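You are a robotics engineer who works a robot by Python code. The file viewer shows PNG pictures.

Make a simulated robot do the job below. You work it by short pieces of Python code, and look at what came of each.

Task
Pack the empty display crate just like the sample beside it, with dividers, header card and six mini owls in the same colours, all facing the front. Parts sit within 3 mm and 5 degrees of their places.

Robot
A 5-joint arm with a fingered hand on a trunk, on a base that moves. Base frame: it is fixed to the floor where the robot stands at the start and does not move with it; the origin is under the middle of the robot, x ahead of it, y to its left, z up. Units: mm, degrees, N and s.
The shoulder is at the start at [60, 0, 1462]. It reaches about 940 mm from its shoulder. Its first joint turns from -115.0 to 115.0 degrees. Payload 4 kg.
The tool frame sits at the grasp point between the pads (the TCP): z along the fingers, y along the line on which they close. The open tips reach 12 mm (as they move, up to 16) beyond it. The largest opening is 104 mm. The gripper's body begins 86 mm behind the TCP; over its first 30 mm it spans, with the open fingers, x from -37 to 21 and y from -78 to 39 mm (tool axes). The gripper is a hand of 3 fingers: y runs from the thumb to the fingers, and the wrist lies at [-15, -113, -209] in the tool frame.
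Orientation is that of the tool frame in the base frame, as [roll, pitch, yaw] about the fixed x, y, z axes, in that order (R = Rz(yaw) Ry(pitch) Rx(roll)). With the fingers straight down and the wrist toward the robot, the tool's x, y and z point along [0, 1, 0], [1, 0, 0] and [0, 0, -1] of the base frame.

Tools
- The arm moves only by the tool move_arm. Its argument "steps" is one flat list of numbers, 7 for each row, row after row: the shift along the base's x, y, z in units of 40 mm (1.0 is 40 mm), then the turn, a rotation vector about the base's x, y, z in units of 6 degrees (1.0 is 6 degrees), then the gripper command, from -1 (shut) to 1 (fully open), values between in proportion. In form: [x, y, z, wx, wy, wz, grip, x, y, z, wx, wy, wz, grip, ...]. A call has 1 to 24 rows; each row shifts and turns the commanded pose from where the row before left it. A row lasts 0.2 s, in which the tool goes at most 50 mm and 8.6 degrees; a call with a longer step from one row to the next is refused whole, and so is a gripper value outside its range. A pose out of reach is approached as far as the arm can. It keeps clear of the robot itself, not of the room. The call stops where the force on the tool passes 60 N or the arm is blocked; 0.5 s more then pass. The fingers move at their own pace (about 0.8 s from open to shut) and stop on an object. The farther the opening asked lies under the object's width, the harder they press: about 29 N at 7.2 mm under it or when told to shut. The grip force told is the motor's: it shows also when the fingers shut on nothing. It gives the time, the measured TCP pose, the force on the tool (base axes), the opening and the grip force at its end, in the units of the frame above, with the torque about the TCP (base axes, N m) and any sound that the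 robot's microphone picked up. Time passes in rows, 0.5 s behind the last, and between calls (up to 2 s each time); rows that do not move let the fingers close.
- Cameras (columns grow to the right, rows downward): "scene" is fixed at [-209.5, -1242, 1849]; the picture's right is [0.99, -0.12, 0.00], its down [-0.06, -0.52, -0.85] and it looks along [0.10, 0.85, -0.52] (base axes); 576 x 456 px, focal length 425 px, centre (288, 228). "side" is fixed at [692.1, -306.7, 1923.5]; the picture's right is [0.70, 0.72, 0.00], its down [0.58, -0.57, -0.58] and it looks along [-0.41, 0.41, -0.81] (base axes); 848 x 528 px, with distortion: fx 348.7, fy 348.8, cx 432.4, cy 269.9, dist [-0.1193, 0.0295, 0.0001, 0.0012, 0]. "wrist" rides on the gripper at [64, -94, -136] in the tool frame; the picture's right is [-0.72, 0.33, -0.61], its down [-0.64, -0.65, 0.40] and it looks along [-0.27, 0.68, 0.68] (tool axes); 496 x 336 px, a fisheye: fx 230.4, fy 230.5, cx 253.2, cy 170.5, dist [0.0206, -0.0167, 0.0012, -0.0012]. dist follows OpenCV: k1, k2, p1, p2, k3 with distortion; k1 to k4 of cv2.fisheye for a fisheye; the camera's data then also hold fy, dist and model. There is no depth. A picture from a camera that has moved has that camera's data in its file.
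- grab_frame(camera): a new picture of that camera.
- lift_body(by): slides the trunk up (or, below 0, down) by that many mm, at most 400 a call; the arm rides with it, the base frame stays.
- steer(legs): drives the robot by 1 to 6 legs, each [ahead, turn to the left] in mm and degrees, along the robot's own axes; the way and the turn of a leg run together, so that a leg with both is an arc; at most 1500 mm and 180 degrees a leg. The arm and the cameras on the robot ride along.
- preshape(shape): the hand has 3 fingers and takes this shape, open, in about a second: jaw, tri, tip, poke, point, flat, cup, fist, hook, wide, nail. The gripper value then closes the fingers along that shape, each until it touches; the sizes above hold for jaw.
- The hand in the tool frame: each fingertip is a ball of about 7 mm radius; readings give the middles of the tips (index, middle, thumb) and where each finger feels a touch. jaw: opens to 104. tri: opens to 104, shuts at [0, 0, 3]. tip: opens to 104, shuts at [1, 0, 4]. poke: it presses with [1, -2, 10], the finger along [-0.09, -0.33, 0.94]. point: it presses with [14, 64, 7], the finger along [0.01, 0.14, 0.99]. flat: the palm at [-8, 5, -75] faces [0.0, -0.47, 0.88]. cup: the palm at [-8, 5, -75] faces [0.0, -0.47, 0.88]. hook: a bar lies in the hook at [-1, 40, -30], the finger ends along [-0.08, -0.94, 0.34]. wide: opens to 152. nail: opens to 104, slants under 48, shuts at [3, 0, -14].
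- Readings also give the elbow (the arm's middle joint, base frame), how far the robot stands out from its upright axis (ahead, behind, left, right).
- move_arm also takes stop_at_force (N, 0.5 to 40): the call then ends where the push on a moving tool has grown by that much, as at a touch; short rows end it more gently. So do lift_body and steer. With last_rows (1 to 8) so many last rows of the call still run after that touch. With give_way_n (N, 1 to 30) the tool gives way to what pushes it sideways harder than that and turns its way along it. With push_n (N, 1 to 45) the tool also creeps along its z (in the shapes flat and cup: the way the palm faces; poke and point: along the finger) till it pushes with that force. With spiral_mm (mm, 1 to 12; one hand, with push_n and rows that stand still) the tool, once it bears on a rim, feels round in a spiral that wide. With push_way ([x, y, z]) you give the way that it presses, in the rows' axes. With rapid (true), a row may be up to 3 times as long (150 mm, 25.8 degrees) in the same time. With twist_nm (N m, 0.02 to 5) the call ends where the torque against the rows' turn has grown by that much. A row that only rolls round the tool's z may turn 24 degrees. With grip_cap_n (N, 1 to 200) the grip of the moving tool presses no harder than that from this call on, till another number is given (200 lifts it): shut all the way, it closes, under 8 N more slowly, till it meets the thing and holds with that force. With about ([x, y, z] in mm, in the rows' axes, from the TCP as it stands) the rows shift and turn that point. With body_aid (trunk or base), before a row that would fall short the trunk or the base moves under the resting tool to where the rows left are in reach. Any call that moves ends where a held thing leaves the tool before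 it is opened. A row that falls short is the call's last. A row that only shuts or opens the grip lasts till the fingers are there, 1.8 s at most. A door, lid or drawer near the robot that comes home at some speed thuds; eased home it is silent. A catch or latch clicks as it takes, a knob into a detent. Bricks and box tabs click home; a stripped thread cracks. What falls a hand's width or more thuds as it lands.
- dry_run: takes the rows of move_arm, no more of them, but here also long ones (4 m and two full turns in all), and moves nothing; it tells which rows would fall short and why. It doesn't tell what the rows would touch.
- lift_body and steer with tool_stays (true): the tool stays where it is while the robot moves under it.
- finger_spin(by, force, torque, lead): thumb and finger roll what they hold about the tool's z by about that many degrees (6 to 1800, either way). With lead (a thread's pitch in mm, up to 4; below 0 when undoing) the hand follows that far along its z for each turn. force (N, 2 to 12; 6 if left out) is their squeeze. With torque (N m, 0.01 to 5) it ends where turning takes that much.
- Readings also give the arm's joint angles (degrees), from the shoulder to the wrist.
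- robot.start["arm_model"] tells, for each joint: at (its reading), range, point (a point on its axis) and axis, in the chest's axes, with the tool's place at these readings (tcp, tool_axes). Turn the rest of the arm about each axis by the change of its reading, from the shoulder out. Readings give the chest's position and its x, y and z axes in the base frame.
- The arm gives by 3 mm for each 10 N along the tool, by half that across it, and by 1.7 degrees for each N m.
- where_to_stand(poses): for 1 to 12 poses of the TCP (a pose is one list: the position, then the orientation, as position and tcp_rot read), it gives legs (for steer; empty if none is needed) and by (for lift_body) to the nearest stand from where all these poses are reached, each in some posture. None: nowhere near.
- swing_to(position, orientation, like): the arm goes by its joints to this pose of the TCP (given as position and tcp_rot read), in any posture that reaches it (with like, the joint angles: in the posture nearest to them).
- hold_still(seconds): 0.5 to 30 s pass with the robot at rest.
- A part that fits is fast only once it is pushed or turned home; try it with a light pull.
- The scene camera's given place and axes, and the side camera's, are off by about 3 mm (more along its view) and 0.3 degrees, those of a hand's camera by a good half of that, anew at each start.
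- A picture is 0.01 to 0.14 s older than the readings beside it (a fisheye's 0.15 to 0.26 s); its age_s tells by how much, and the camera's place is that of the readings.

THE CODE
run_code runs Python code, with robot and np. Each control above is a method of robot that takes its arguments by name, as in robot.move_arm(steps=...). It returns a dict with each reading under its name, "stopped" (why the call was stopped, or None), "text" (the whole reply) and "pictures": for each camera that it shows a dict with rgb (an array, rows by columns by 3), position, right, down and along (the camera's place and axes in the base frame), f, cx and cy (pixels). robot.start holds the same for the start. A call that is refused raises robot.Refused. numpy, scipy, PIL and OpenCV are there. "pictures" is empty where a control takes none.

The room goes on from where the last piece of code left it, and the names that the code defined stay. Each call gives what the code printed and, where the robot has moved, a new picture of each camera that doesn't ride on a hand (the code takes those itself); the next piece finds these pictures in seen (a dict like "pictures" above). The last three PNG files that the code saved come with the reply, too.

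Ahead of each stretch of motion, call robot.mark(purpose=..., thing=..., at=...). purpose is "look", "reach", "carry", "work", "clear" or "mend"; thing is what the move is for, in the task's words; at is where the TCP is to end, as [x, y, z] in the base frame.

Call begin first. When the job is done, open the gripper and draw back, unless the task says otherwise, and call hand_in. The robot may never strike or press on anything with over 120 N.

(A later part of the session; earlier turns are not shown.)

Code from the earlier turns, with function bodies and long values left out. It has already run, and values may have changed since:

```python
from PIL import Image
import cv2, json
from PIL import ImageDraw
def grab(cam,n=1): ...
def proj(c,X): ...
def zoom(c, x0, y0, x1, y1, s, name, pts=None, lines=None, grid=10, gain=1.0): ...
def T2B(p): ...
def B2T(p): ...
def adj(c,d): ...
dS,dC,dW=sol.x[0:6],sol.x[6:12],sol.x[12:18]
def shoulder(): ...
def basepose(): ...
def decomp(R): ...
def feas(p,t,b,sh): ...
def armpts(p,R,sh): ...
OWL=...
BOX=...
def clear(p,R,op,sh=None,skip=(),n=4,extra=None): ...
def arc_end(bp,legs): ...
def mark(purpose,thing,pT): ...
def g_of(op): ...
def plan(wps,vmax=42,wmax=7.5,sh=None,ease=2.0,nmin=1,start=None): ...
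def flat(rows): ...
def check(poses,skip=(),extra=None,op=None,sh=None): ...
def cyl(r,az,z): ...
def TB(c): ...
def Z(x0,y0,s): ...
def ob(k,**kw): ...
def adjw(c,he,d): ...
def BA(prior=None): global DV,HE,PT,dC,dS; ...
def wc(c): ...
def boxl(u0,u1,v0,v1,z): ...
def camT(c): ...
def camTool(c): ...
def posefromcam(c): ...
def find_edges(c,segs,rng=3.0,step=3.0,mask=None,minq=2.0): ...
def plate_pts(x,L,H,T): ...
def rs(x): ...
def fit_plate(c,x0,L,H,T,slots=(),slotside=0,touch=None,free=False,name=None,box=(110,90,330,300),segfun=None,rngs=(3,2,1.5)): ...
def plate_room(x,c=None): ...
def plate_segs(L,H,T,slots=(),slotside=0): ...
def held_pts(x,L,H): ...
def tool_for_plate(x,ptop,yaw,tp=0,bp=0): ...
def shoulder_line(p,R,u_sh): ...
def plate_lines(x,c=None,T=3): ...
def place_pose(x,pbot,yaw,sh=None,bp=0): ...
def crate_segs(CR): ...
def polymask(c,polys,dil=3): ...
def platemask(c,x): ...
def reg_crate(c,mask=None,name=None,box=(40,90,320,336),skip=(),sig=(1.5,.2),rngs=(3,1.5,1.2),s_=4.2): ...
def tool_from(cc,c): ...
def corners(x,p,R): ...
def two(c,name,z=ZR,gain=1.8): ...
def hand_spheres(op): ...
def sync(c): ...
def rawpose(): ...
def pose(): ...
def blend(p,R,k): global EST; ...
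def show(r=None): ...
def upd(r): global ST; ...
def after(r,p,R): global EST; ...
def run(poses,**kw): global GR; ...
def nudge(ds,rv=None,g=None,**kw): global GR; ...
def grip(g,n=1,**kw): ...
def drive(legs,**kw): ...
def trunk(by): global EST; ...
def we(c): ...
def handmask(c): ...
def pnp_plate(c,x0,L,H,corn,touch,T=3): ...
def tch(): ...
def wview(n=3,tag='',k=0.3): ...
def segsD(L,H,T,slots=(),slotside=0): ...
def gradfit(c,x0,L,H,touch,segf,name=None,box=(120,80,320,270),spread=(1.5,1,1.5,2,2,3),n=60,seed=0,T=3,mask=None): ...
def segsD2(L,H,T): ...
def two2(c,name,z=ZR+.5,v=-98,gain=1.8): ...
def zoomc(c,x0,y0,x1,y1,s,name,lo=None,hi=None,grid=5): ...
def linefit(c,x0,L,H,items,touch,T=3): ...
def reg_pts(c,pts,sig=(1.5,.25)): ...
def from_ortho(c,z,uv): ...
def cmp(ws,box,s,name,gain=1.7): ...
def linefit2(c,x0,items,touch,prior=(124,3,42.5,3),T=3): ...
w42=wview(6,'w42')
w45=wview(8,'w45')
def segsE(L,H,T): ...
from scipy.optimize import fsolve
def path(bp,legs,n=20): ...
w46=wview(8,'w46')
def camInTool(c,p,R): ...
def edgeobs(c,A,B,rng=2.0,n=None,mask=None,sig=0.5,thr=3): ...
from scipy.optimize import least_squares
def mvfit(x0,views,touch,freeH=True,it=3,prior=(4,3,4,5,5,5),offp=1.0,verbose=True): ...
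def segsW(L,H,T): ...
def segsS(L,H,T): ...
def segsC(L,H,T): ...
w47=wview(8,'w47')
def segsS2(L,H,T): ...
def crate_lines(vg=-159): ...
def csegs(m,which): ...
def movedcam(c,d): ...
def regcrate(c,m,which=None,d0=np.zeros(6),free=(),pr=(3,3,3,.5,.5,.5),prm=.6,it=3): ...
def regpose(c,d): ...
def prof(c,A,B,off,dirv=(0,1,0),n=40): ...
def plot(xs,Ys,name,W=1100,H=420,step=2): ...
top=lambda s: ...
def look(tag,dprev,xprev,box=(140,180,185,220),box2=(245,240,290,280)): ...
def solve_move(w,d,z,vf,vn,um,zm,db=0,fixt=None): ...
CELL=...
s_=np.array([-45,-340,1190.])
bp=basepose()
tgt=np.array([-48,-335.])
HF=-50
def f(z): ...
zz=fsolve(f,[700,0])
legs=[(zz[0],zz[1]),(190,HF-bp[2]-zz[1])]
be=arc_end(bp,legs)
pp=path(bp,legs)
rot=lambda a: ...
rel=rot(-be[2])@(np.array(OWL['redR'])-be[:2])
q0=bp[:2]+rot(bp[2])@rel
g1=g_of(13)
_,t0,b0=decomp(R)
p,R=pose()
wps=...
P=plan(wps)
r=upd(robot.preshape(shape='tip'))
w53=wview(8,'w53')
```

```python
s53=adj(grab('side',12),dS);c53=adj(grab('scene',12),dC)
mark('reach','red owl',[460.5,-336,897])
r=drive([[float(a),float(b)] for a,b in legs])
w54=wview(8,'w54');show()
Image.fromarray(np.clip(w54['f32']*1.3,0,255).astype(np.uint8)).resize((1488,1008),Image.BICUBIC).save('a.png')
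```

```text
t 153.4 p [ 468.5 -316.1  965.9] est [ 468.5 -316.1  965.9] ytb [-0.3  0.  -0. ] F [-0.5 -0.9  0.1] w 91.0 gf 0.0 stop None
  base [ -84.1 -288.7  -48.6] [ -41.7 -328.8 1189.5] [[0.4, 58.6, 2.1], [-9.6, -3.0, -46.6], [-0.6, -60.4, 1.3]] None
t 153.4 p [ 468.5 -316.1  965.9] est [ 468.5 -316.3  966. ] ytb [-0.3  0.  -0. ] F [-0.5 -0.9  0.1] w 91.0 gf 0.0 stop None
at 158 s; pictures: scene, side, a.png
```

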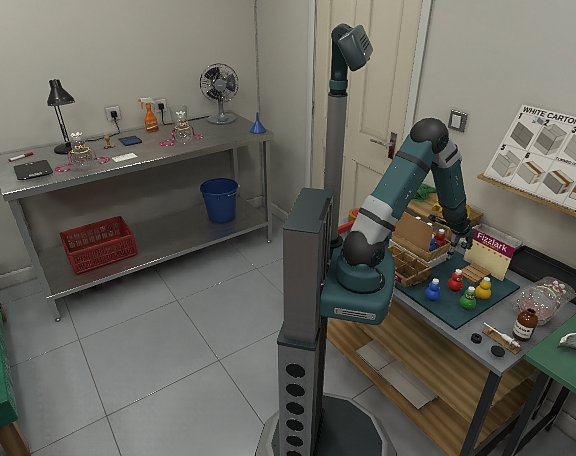

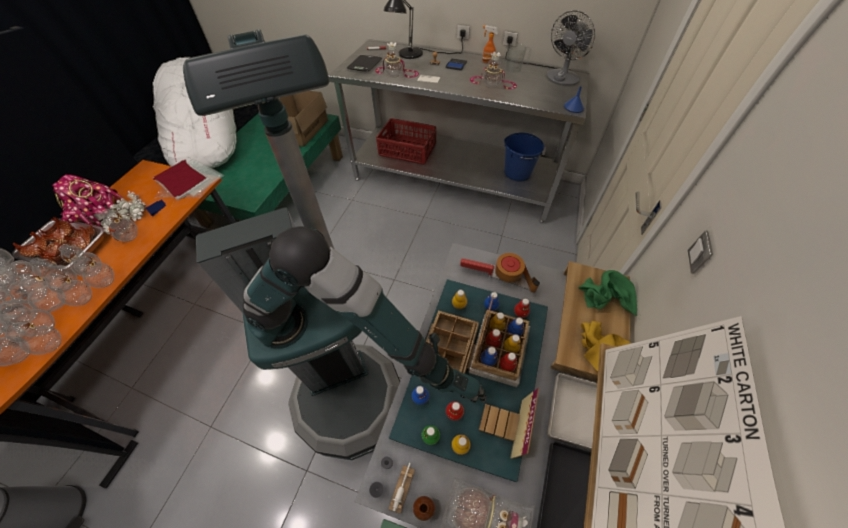

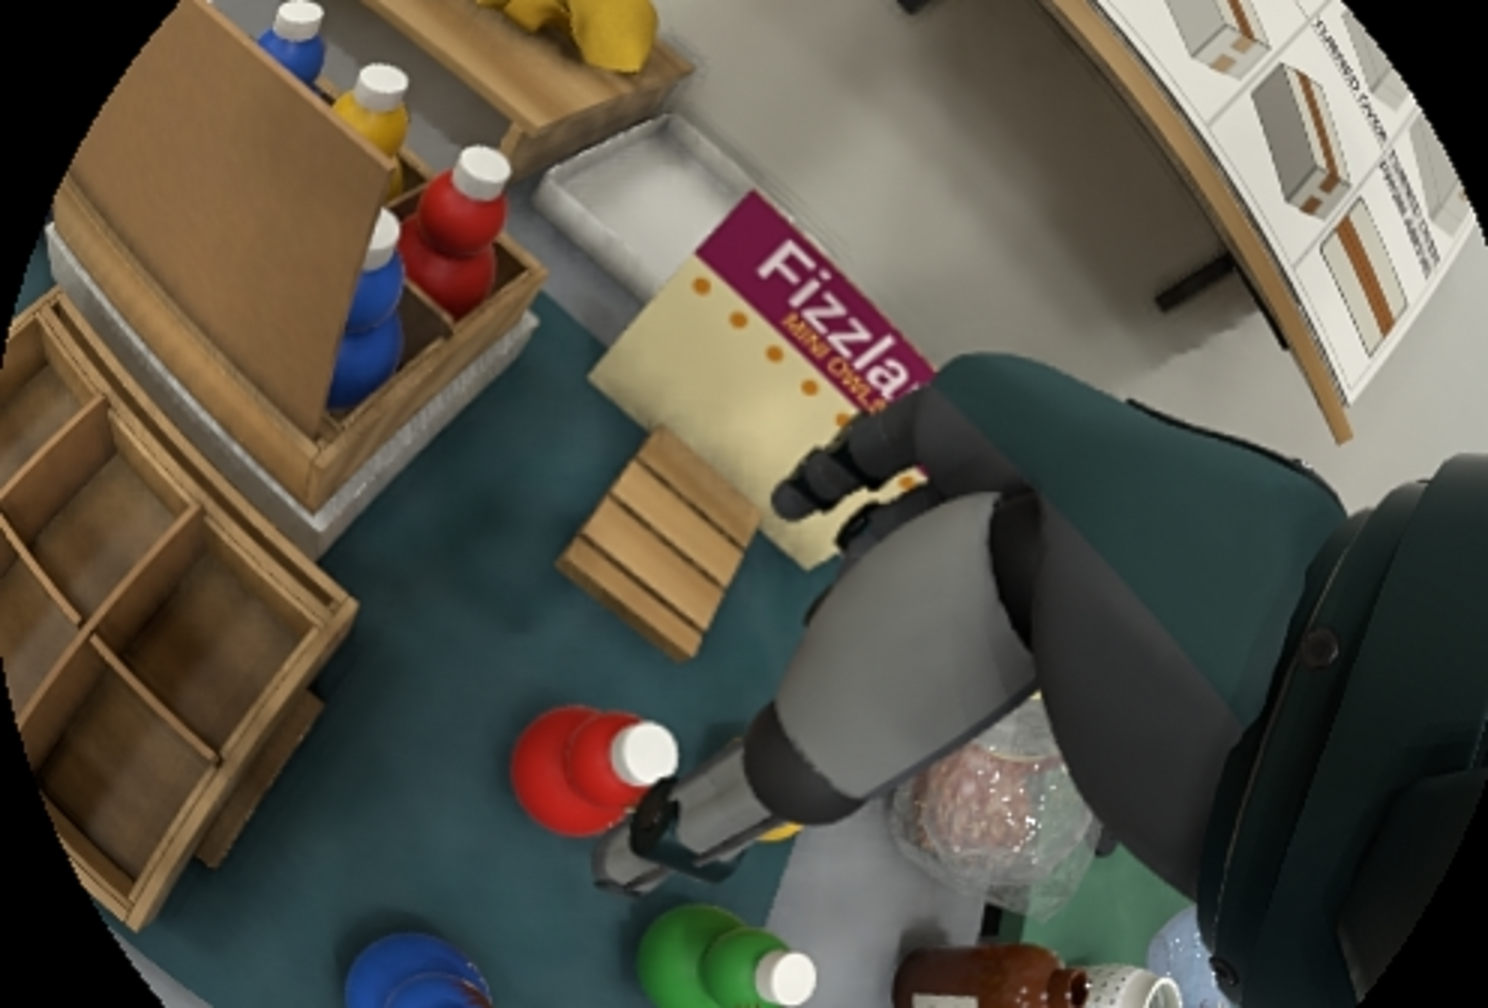

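```python
OD=dict(rb=27.5,zb=837.,rh=18.,zh=876.,rc=11.,zt=905.,zc=892.)
def owl_sil(cp,o,D,n=48,tilt=(0,0)):
    "silhouette points (table frame) of an owl at o=(u,v,dz), seen from cp; with outward steps and part names"
    ax=np.array([np.radians(tilt[0]),np.radians(tilt[1]),1.]);ax/=np.linalg.norm(ax);top=np.array([o[0],o[1],D['zt']+o[2]])
    at=lambda z:top-ax*(D['zt']-z)
    an=np.arange(n)*2*np.pi/n;Pt=[];Nn=[];nm=[]
    for k,(r,z) in enumerate(((D['rb'],D['zb']),(D['rh'],D['zh']))):
        C=at(z);d=cp-C;L=np.linalg.norm(d);d/=L;e1=np.cross(ax,d);e1/=np.linalg.norm(e1);e2=np.cross(d,e1)
        N=np.cos(an)[:,None]*e1+np.sin(an)[:,None]*e2
        Pt.append(C+d*r*r/L+N*r*np.sqrt(1-(r/L)**2));Nn.append(N);nm+=[k]*n
    d=cp-top;h=d-ax*(d@ax);h/=np.linalg.norm(h);e1=np.cross(ax,h)
    a2=np.linspace(-.45*np.pi,.45*np.pi,14);N=np.cos(a2)[:,None]*-h+np.sin(a2)[:,None]*e1;Pt.append(top+N*D['rc']);Nn.append(N);nm+=[2]*14
    N=np.cos(a2)[:,None]*h+np.sin(a2)[:,None]*e1;Pt.append(at(D['zc'])+N*D['rc']);Nn.append(N);nm+=[3]*14
    for s in(-1,1):
        zs=np.linspace(D['zc']+3,D['zt']-3,3);Pt.append(np.array([at(z) for z in zs])+s*e1*D['rc']);Nn.append(np.tile(s*e1,(3,1)));nm+=[4]*3
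    Pt=np.vstack(Pt);Nn=np.vstack(Nn);nm=np.array(nm)
    V=Pt-cp;V/=np.linalg.norm(V,axis=1,keepdims=True);dist=lambda C:np.linalg.norm(np.cross(V,C-cp),axis=1)
    ok=np.ones(len(Pt),bool)
    ok[nm==0]&=(dist(at(D['zh']))>D['rh']+3)[nm==0];ok[nm==1]&=(dist(at(D['zb']))>D['rb']+2)[nm==1]
    ok[nm<2]&=((dist(at(D['zt']-3))>D['rc']+4)&(dist(at(D['zc']+2))>D['rc']+3))[nm<2]
    return Pt,Nn,nm,ok
def darkmask(c):
    "the hand in a wrist picture"
    m=np.zeros(c['rgb'].shape[:2],np.uint8);ct=camTool(c);t=np.array(c['tips']);op=max(0,(t[0][1]-t[2][1])-14.6);C_,r,nm=hand_spheres(op)
    for q,rr,n_ in zip(C_,r,nm):
        if n_ in('cam','wrist'): continue
        uv=proj(ct,q);cv2.circle(m,(int(uv[0]),int(uv[1])),int(235*(rr+2.5)/np.linalg.norm(q-ct['position'])),1,-1)
    yy,xx=np.mgrid[:336,:496];m[np.hypot(xx-253,yy-170.5)>246]=1
    return m>0
def owl_obs(c,o,D,rng,mask=None,tilt=(0,0),extra_ok=None):
    cp=B2T(c['position']);Pt,Nn,nm,ok=owl_sil(cp,o,D,tilt=tilt);uv=proj(c,T2B(Pt));nn=proj(c,T2B(Pt+.3*Nn))-uv;nn/=np.linalg.norm(nn,axis=1,keepdims=True)
    if extra_ok is not None: ok=ok&extra_ok(Pt,nm,cp)
    H_,W_=c['rgb'].shape[:2];im=cv2.GaussianBlur(c['f32'],(0,0),.5);ts=np.arange(-rng-1,rng+1.01,.1);out=[]
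    for i in np.where(ok)[0]:
        if not(3<uv[i,0]<W_-3 and 3<uv[i,1]<H_-3) or (mask is not None and mask[int(uv[i,1]),int(uv[i,0])]): continue
        q=(uv[i]+ts[:,None]*nn[i]-.5).astype(np.float32);pr=cv2.remap(im,q[None,:,0],q[None,:,1],cv2.INTER_CUBIC)[0]
        g=np.linalg.norm(pr[10:]-pr[:-10],axis=1);tt=ts[5:-5];j=g.argmax()
        if g[j]<10 or j in(0,len(g)-1): continue
        lo,hi=max(0,j-6),min(len(g),j+7);w=np.maximum(g[lo:hi]-.7*g[j],0);out.append((i,*(uv[i]+nn[i]*(w@tt[lo:hi]/w.sum())),*nn[i]))
    return np.array(out).reshape(-1,5)
def owl_res(c,o,D,O,tilt=(0,0)):
    Pt=owl_sil(B2T(c['position']),o,D,tilt=tilt)[0];return ((proj(c,T2B(Pt[O[:,0].astype(int)]))-O[:,1:3])*O[:,3:5]).sum(1)
def owl_draw(c,os_,D,name,box,s,gain=1.3,tilt=(0,0)):
    pts=[]
    for o in os_:
        Pt,_,_,ok=owl_sil(B2T(c['position']),o,D,tilt=tilt);pts+=list(T2B(Pt[ok]))
    zoom(c,*box,s,name,pts=pts,gain=gain)
views=[('w45',we(w45),['redR','green','blueR']),('w46',we(w46),['blueL','redL']),('w53',we(w53),['blueL','redL','yelL']),('w54',we(w54),['redR']),('w47',we(w47),['redR']),('s53',s53,list(OWL))]
views=[(n,c,l,darkmask(c) if n[0]=='w' else None) for n,c,l in views]
names=list(OWL);dk=list(OD)
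z=np.r_[np.array([OWL[k] for k in names],float).ravel(),[OD[k] for k in dk],np.zeros(3*len(views))]
def unpack(z): return {k:np.r_[z[2*i:2*i+2],0] for i,k in enumerate(names)},dict(zip(dk,z[14:21])),z[21:].reshape(-1,3)
for it,rng in enumerate((4,3,2,1.2,1)):
    Os,D,dc=unpack(z);obs=[(j,k,owl_obs(c,Os[k]-dc[j],D,rng if n[0]=='w' else min(rng,1.5),m)) for j,(n,c,l,m) in enumerate(views) for k in l]
    def res(z):
        Os,D,dc=unpack(z)
        return np.r_[np.concatenate([owl_res(views[j][1],Os[k]-dc[j],D,O) for j,k,O in obs if len(O)])/.4,dc.ravel()/.5,(z[14:21]-[OD[k] for k in dk])/3]
    z=least_squares(res,z,loss='soft_l1',f_scale=1.).x
Os,D,dc=unpack(z);print({k:v[:2].round(1) for k,v in Os.items()});print({k:round(v,1) for k,v in D.items()});print(dc.round(1))
print([(views[j][0],k,len(O),round(float(np.median(np.abs(owl_res(views[j][1],Os[k]-dc[j],D,O)))),2)) for j,k,O in obs if len(O)])
owl_draw(views[3][1],[Os['redR']-dc[3]],D,'a.png',(160,220,240,290),12)
owl_draw(views[2][1],[Os[k]-dc[2] for k in views[2][2]],D,'b.png',(150,30,280,210),6)
```

```text
{'blueR': array([ 346. , -324.7]), 'redR': array([ 459.7, -336.9]), 'green': array([ 412.2, -424.9]), 'yelR': array([ 503.4, -423.7]), 'yelL': array([370.6,  34.6]), 'blueL': array([483.2,  61.3]), 'redL': array([591.7,  68.5])}
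{'rb': np.float64(26.8), 'zb': np.float64(838.9), 'rh': np.float64(18.3), 'zh': np.float64(874.0), 'rc': np.float64(10.2), 'zt': np.float64(900.8), 'zc': np.float64(890.7)}
[[ 0.3  0.6  0.3]
 [ 1.   0.6  1.2]
 [-0.2 -0.5 -0.5]
 [-0.2 -0.3 -0.1]
 [ 0.   0.  -0.1]
 [-0.4 -0.3 -0.1]]
[('w45', 'redR', 75, 0.12), ('w45', 'green', 65, 0.18), ('w45', 'blueR', 68, 0.14), ('w46', 'blueL', 77, 0.23), ('w46', 'redL', 84, 0.19), ('w53', 'blueL', 79, 0.16), ('w53', 'redL', 85, 0.15), ('w53', 'yelL', 63, 0.15), ('w54', 'redR', 56, 0.13), ('w47', 'redR', 88, 0.24), ('s53', 'blueR', 63, 0.08), ('s53', 'redR', 69, 0.14), ('s53', 'green', 71, 0.11), ('s53', 'yelR', 74, 0.09), ('s53', 'yelL', 74, 0.2), ('s53', 'blueL', 59, 0.28), ('s53', 'redL', 66, 0.22)]
at 158 s; pictures: a.png, b.png
```

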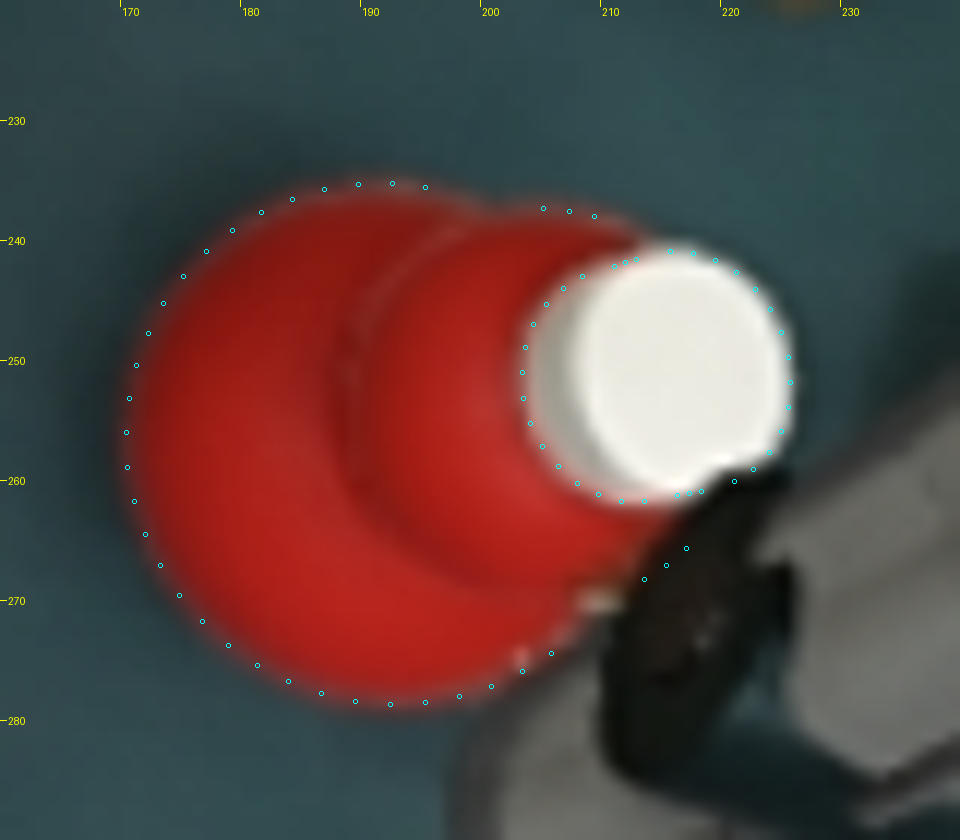

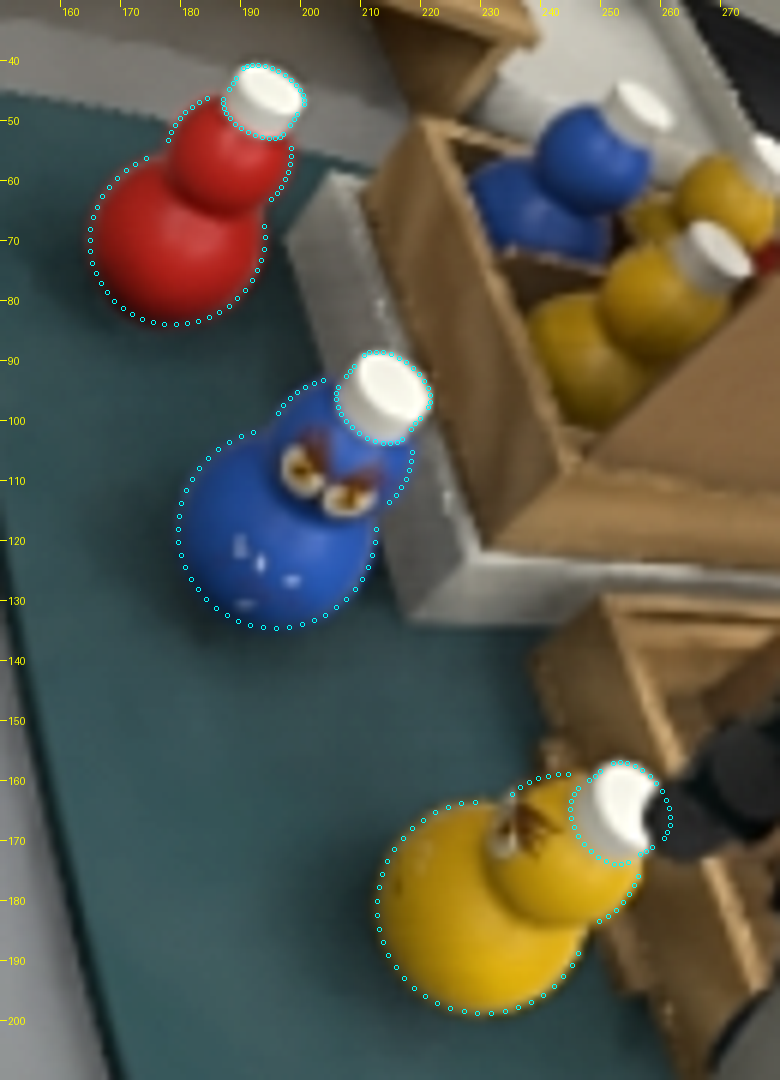

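```python
OD=dict(D);OWL={k:tuple(v[:2]) for k,v in Os.items()}
AZ=np.arange(0,360,1.);EH=np.arange(55,-31,-1.);EB=np.arange(45,-21,-1.)
def unwrap(c,o,D=None,mask=None,tilt=(0,0),az=AZ,mincos=.22):
    D=D or OD;cp=B2T(c['position']);out=[];ws=[]
    ax=np.array([np.radians(tilt[0]),np.radians(tilt[1]),1.]);top=np.array([o[0],o[1],D['zt']+o[2]]);at=lambda z:top-ax*(D['zt']-z)
    for k,(r,z,E) in enumerate(((D['rh'],D['zh'],EH),(D['rb'],D['zb'],EB))):
        A,E_=np.meshgrid(np.radians(az),np.radians(E));N=np.stack([np.cos(E_)*np.cos(A),np.cos(E_)*np.sin(A),np.sin(E_)],-1);X=at(z)+r*N
        V=cp-X;V/=np.linalg.norm(V,axis=-1,keepdims=True);cs=(V*N).sum(-1);w=np.where(cs>mincos,cs,0)
        for C,rr in ([(at(D['zh']),D['rh']+1)] if k else [])+[(at(D['zc']+4),D['rc']+2)]:
            dd=C-X;w=np.where((np.linalg.norm(np.cross(V,dd),axis=-1)<rr)&((V*dd).sum(-1)>0),0,w)
        uv=(proj(c,T2B(X))-.5).astype(np.float32);im=cv2.remap(c['f32'],uv[...,0],uv[...,1],cv2.INTER_CUBIC)
        H_,W_=c['rgb'].shape[:2];w=np.where((uv[...,0]>1)&(uv[...,0]<W_-2)&(uv[...,1]>1)&(uv[...,1]<H_-2),w,0)
        if mask is not None: w=np.where(mask[np.clip(uv[...,1].round().astype(int),0,H_-1),np.clip(uv[...,0].round().astype(int),0,W_-1)],0,w)
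        out.append(im);ws.append(w)
    return np.vstack(out),np.vstack(ws)
def showun(L,name,s=3,gain=1.4,az=AZ):
    I=Image.new('RGB',(len(az)*s,len(L)*(len(EH)+len(EB)+6)*s//2+10));y=0
    for lab,(im,w) in L:
        J=Image.fromarray(np.clip(im*gain*(w>0)[...,None],0,255).astype(np.uint8)).resize((len(az)*s,im.shape[0]*s//2),Image.BICUBIC);d=ImageDraw.Draw(J)
        for i,a in enumerate(az):
            if a%10==0: d.line([((i+.5)*s,0),((i+.5)*s,5)],fill='yellow');d.text((i*s-6,6),'%d'%a if a%30==0 else '',fill='yellow')
        d.text((2,20),lab,fill='white');I.paste(J,(0,y));y+=J.height+6
    I.save(name)
def fitowl(c,o0,mask=None,free_z=False,rngs=(3,2,1.2,1),tilt=False,extra_ok=None,t0=(0,0),prz=1.5,verbose=False):
    z=np.r_[o0[:2],o0[2] if len(o0)>2 else 0,t0].astype(float);z0=z.copy()
    for rng in rngs:
        O=owl_obs(c,z[:3],OD,rng,mask,z[3:],extra_ok)
        res=lambda z:np.r_[owl_res(c,z[:3],OD,O,z[3:])/.4,(z[2]-z0[2])/(prz if free_z else .02),(z[3:]-z0[3:])/(3 if tilt else .01),(z[:2]-z0[:2])/10]
        z=least_squares(res,z,loss='soft_l1',f_scale=1.).x
    if verbose: print('owl',z.round(2),len(O),round(float(np.median(np.abs(owl_res(c,z[:3],OD,O,z[3:])))),2))
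    return z
L=[]
for lab,w,k in(('w45',w45,'redR'),('w45',w45,'green'),('w45',w45,'blueR'),('w42',w42,'yelR'),('w53',w53,'blueL'),('w46',w46,'blueL'),('w53',w53,'yelL')):
    c=we(w);m=darkmask(c);o=fitowl(c,OWL[k],m,free_z=True,verbose=True);L.append((lab+' '+k,unwrap(c,o[:3],mask=m)))
showun(L[:4],'a.png');showun(L[4:]+[('s53 '+k,unwrap(s53,fitowl(s53,OWL[k],rngs=(1.5,1))[:3])) for k in('redL','yelL')],'b.png')
```

```text
owl [ 4.5907e+02 -3.3789e+02  3.3000e-01 -0.0000e+00  0.0000e+00] 75 0.11
owl [ 411.34 -425.79    1.88   -0.      0.  ] 63 0.13
owl [ 345.76 -325.37   -0.55    0.     -0.  ] 64 0.12
owl [ 5.0257e+02 -4.2397e+02  5.0000e-01 -0.0000e+00 -0.0000e+00] 50 0.15
owl [483.11  62.11   0.96  -0.    -0.  ] 77 0.15
owl [482.21  60.68  -1.04  -0.    -0.  ] 78 0.23
owl [ 3.7097e+02  3.4420e+01 -2.1000e-01 -0.0000e+00 -0.0000e+00] 60 0.17
at 158 s; pictures: a.png, b.png
```

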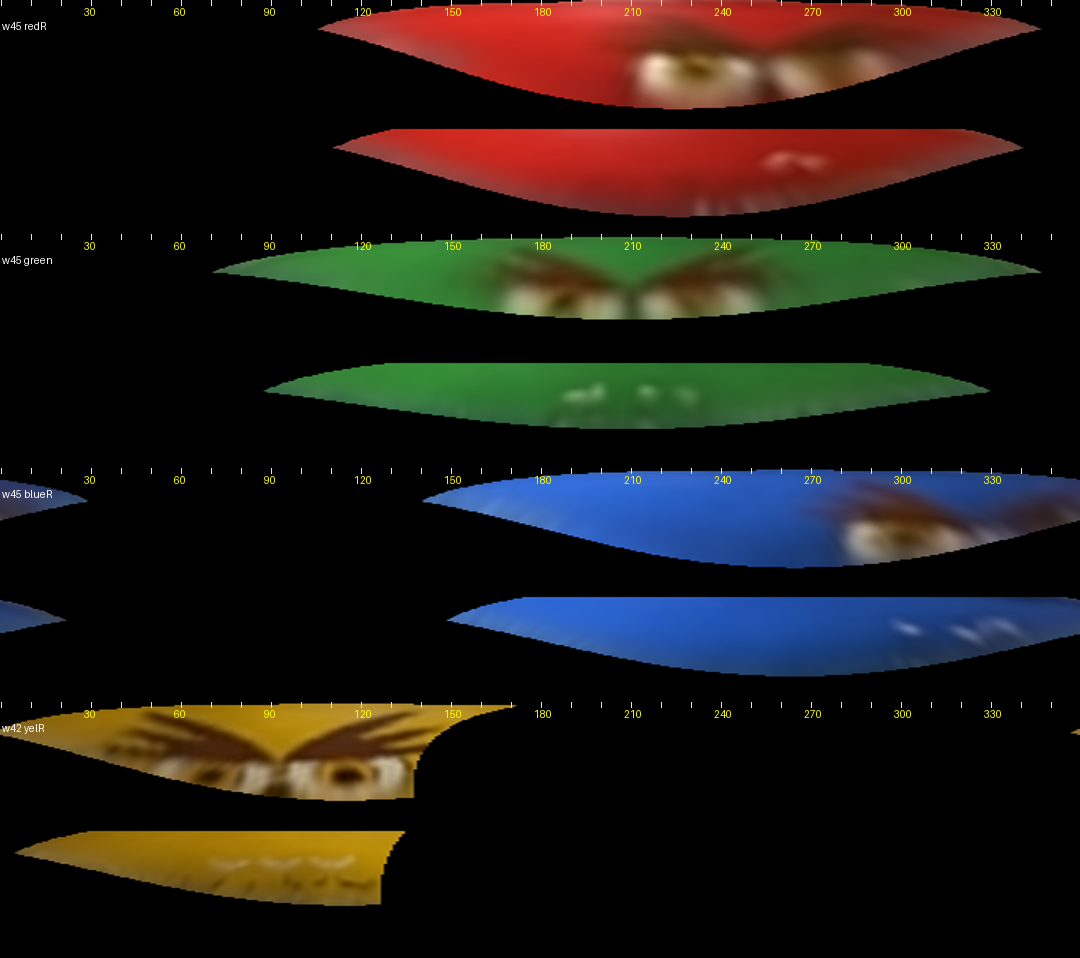

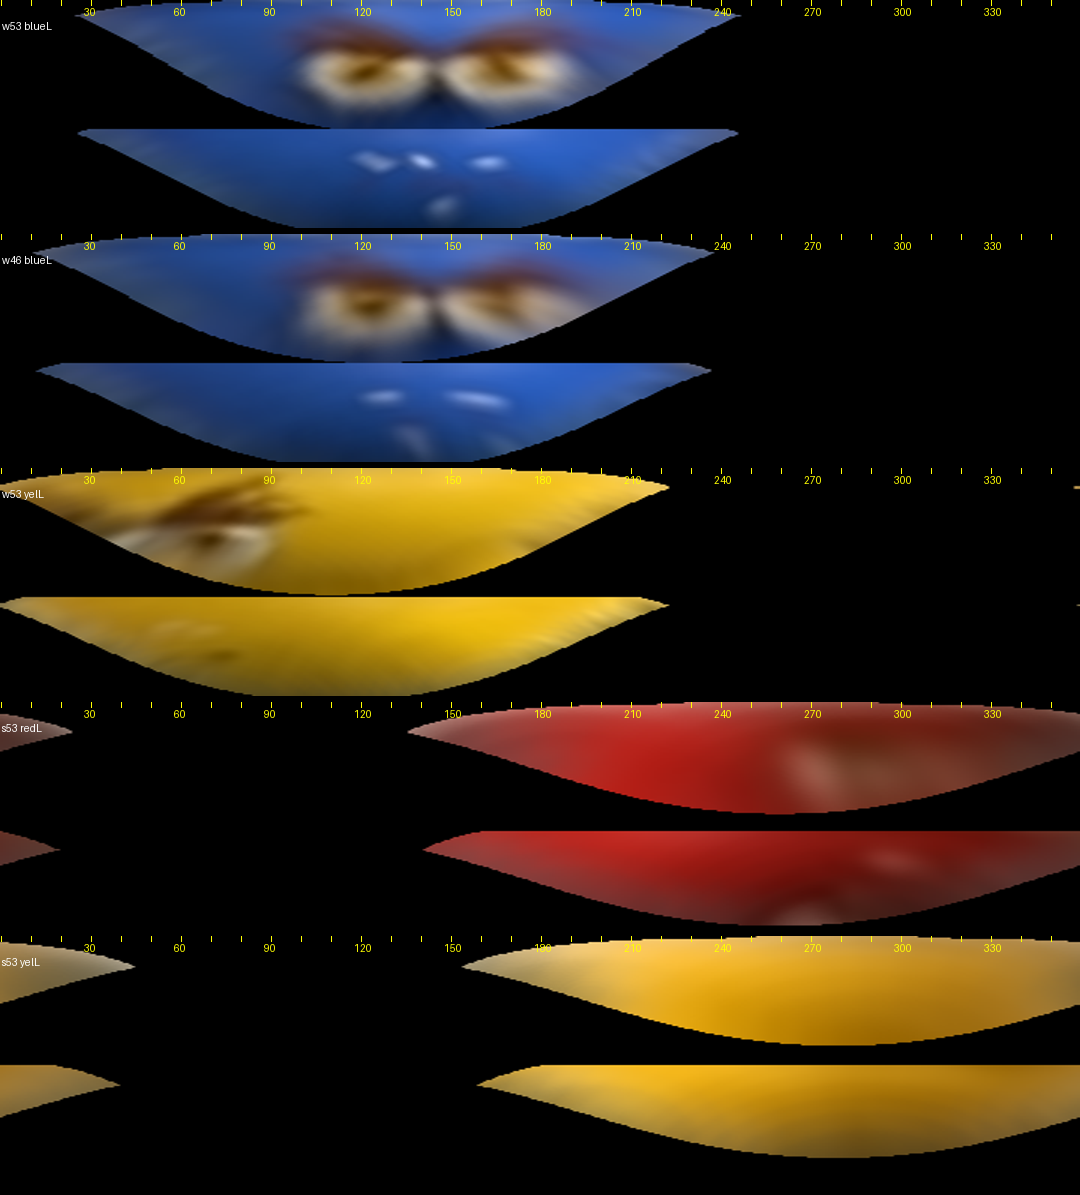

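```python
FACE=dict(redR=254,blueR=323,yelR=93,blueL=144.5,yelL=48,redL=303)
o=np.array(OWL['redR'])+[.2,.3]
mark('reach','red owl',[o[0],o[1],900])
P=plan([(o[0],o[1],920,0,0,g_of(36))],vmax=20,ease=1.5);check(P,skip=())
r=run(P+[P[-1]])
w55=wview(4,'w55');show()
c=we(w55);m=darkmask(w55);z=fitowl(c,o,m,free_z=True,verbose=True)
p,R=pose();print('owl in tool',(R.T@(np.r_[z[:2],OD['zt']+z[2]]-p)).round(1))
owl_draw(c,[z[:3]],OD,'a.png',(165,180,275,280),9)
```

```text
5 rows; clearance [(11.1, 'redR', 'ttip', 4), (58.5, 'yelR', 'tip', 4), (66.5, 'blueR', 'ttip', 2), (73.3, 'green', 'ttip', 4), (97.3, 'rack', 'tip', 4), (120.6, 'shdr', 'finger', 0)] wrist dist 396
t 160.7 p [ 459.8 -336.5  920.2] est [ 459.9 -336.6  920. ] ytb [-2.4  0.2 -0.2] F [-0.8  0.2  0.1] w 38.1 gf 6.4 stop None
   [[0.2, 23.9, 3.7], [-8.0, -3.4, -47.0], [-0.1, -27.5, 4.2]] None []
t 160.7 p [ 459.8 -336.5  920.2] est [ 459.8 -336.6  920.1] ytb [-2.4  0.2 -0.2] F [-0.8  0.2  0.1] w 38.1 gf 6.4 stop None
owl [ 460.22 -336.44    0.65    0.     -0.  ] 57 0.16
owl in tool [ 0.2  0.5 18.7]
at 161 s; pictures: scene, side, a.png
```

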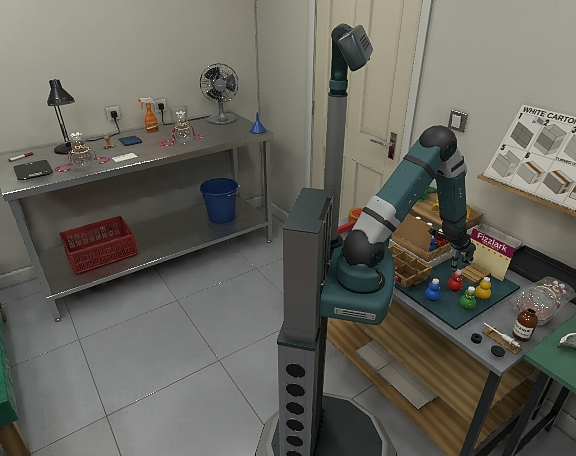

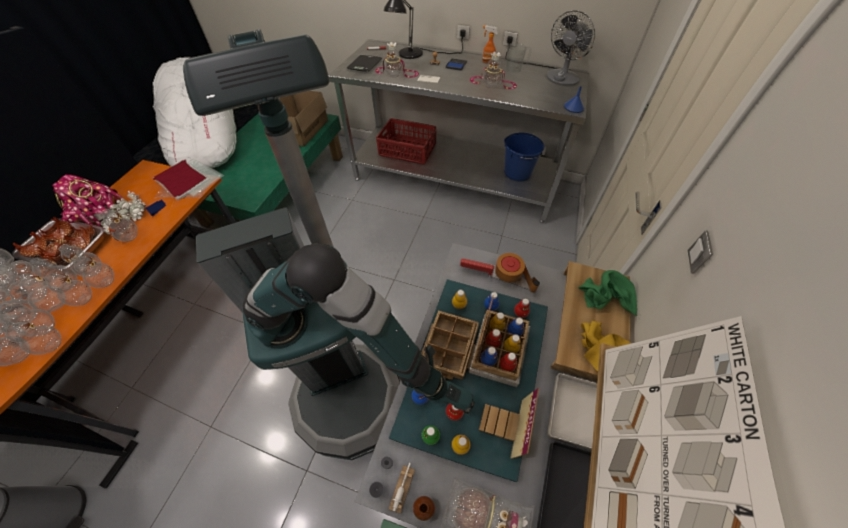

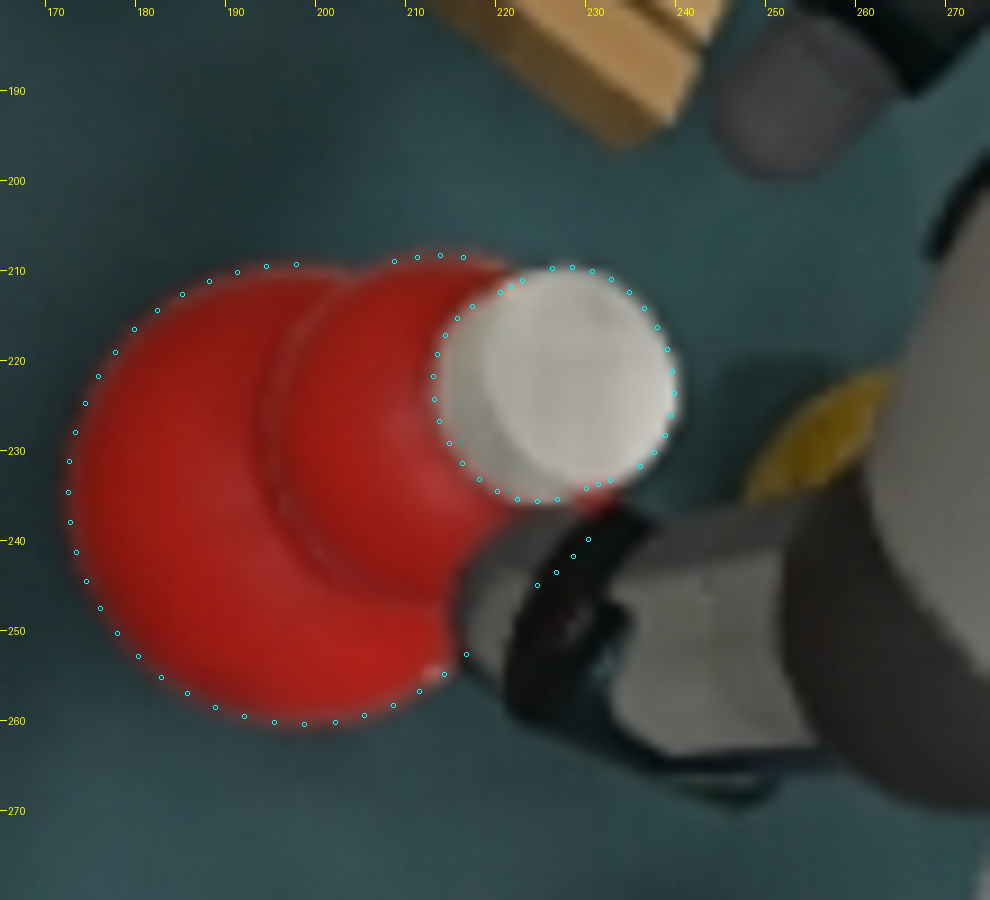

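```python
r=nudge([[0.2,0.1,-8],[0.1,0,-8],[0,0,-3.8]],g=[g_of(34),g_of(31),g_of(28)])
r=grip(-1,1,grip_cap_n=9)
w56=wview(4,'w56');show()
c=we(w56);m=darkmask(w56);z=fitowl(c,z[:3],m,free_z=True,tilt=True,verbose=True)
p,R=pose();print('owl in tool',(R.T@(np.r_[z[:2],OD['zt']+z[2]]-p)).round(1))
owl_draw(c,[z[:3]],OD,'a.png',(165,180,275,280),9,tilt=z[3:])
```

```text
t 161.8 p [ 459.8 -337.5  900.4] est [ 460.  -336.8  900.3] ytb [-2.4  0.2 -0.1] F [ 0.3  0.2 -0.5] w 28.6 gf 0.0 stop None
   [[0.5, 19.1, 2.9], [-8.0, -3.4, -47.0], [-0.1, -19.8, 2.1]] None []
t 163.1 p [ 459.6 -337.5  900.4] est [ 459.9 -337.   900.4] ytb [-2.4  0.2 -0.1] F [-0.6  0.1  0.3] w 16.2 gf 9.3 stop None
   [[0.3, 14.5, 4.5], [-8.1, -3.1, -51.3], [-0.3, -15.8, 2.9]] [[1.0, 9.1, 3.9], None, [0.2, -11.2, 3.4]] ['mean force: [-0.06, 0.03, 0.09]']
t 163.1 p [ 459.6 -337.5  900.4] est [ 459.8 -336.4  900.8] ytb [-2.4  0.2 -0.1] F [-0.6  0.1  0.3] w 16.2 gf 9.3 stop None
owl [ 459.22 -336.23    0.9     1.27   -0.46] 45 0.17
owl in tool [ 0.1 -0.6 -0.9]
at 163 s; pictures: scene, side, a.png
```

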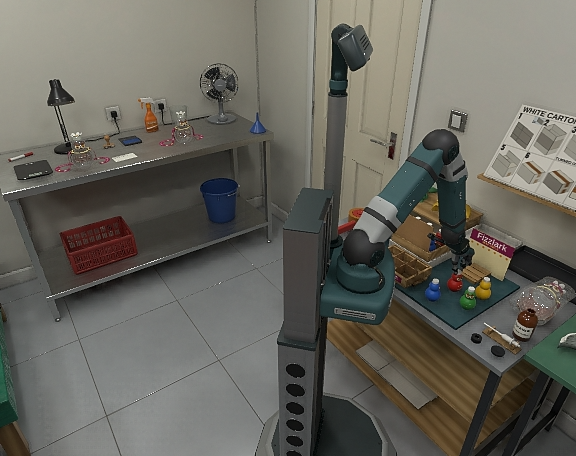

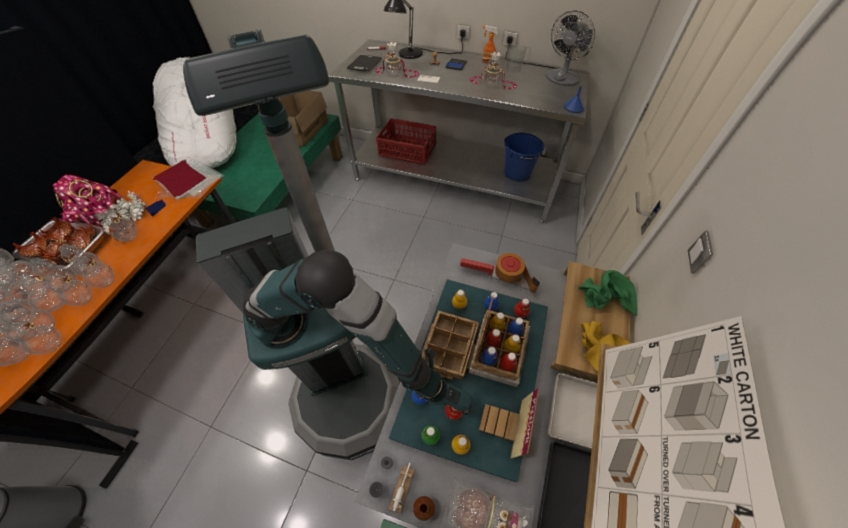

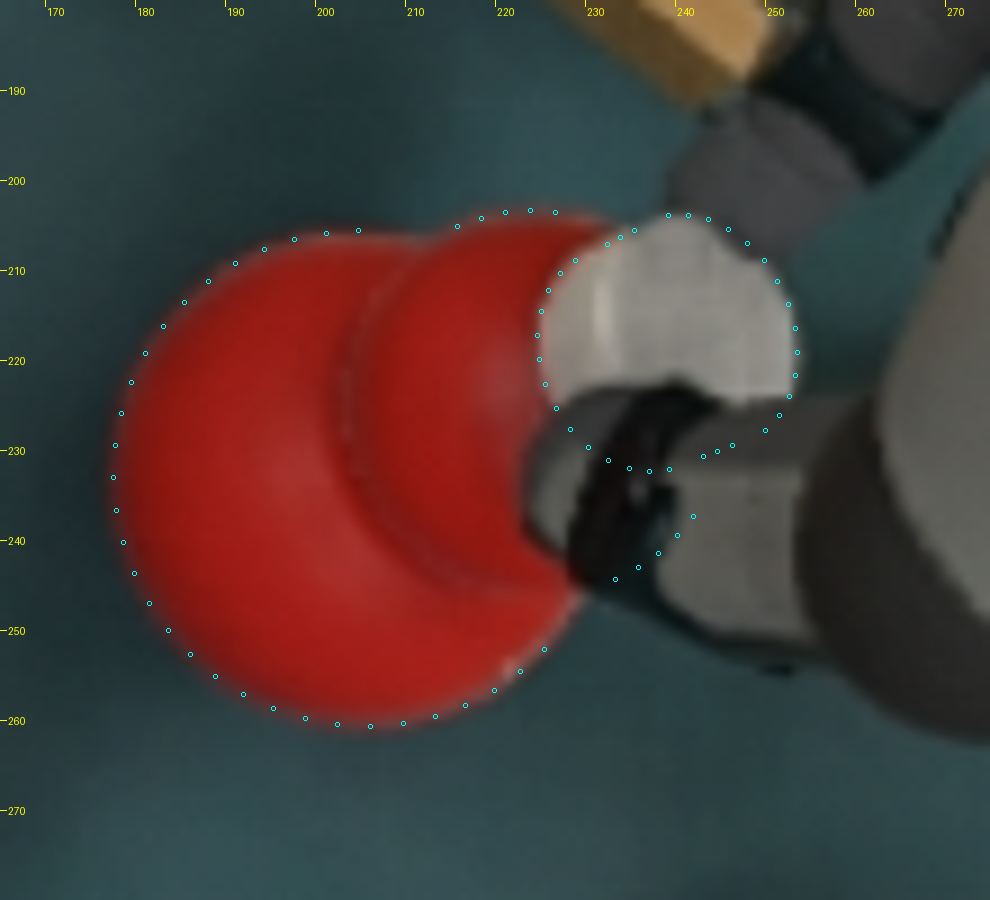

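```python
EXO=(np.array([[0,0,61.5],[0,0,26.4]]),np.array([26.8,18.3]))
def cellpose(k): return np.array(CELL[k])
held='redR';del OWL[held]
p,R=pose();q=cellpose('BM')
wps=[(p[0]-1,p[1]+2,p[2]+22,0,0,-1),(440,-290,955,0,0,-1),(412,-215,962,0,0,-1),(q[0]-1,q[1]-8,958,0,0,-1),(q[0],q[1],951,0,0,-1)]
P=plan(wps,vmax=30,ease=3);check(P,extra=EXO,op=18)
mark('carry','red owl',[q[0],q[1],907])
r=run(P+[P[-1]]*2)
w57=wview(4,'w57');show()
Image.fromarray(np.clip(w57['f32']*1.6,0,255).astype(np.uint8)).crop((60,110,330,336)).resize((1215,1017),Image.BICUBIC).save('a.png')
```

```text
12 rows; clearance [(7.2, 'mat', 'held', 0), (12.4, 'shdr', 'finger', 11), (13.6, 's1in', 'held', 8), (15.5, 'longin', 'held', 11), (15.7, 's2in', 'held', 11), (21.6, 'crR', 'held', 6)] wrist dist 395
t 166.0 p [ 413.1 -127.4  949.6] est [ 412.5 -127.8  950.6] ytb [22.1 -0.1 -0.1] F [ 0.   0.2 -0.2] w 16.9 gf 8.8 stop None
   [[-0.1, 14.3, 4.1], [-8.1, -3.3, -57.5], [-0.3, -15.8, 2.9]] [[0.3, 9.5, 4.6], None, [0.4, -11.4, 3.3]] ['mean force: [0.12, 0.1, -0.02]']
t 166.0 p [ 413.1 -127.4  949.6] est [ 412.6 -127.7  950.4] ytb [22.1 -0.1 -0.1] F [ 0.   0.2 -0.2] w 16.9 gf 8.8 stop None
at 166 s; pictures: scene, side, a.png
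```

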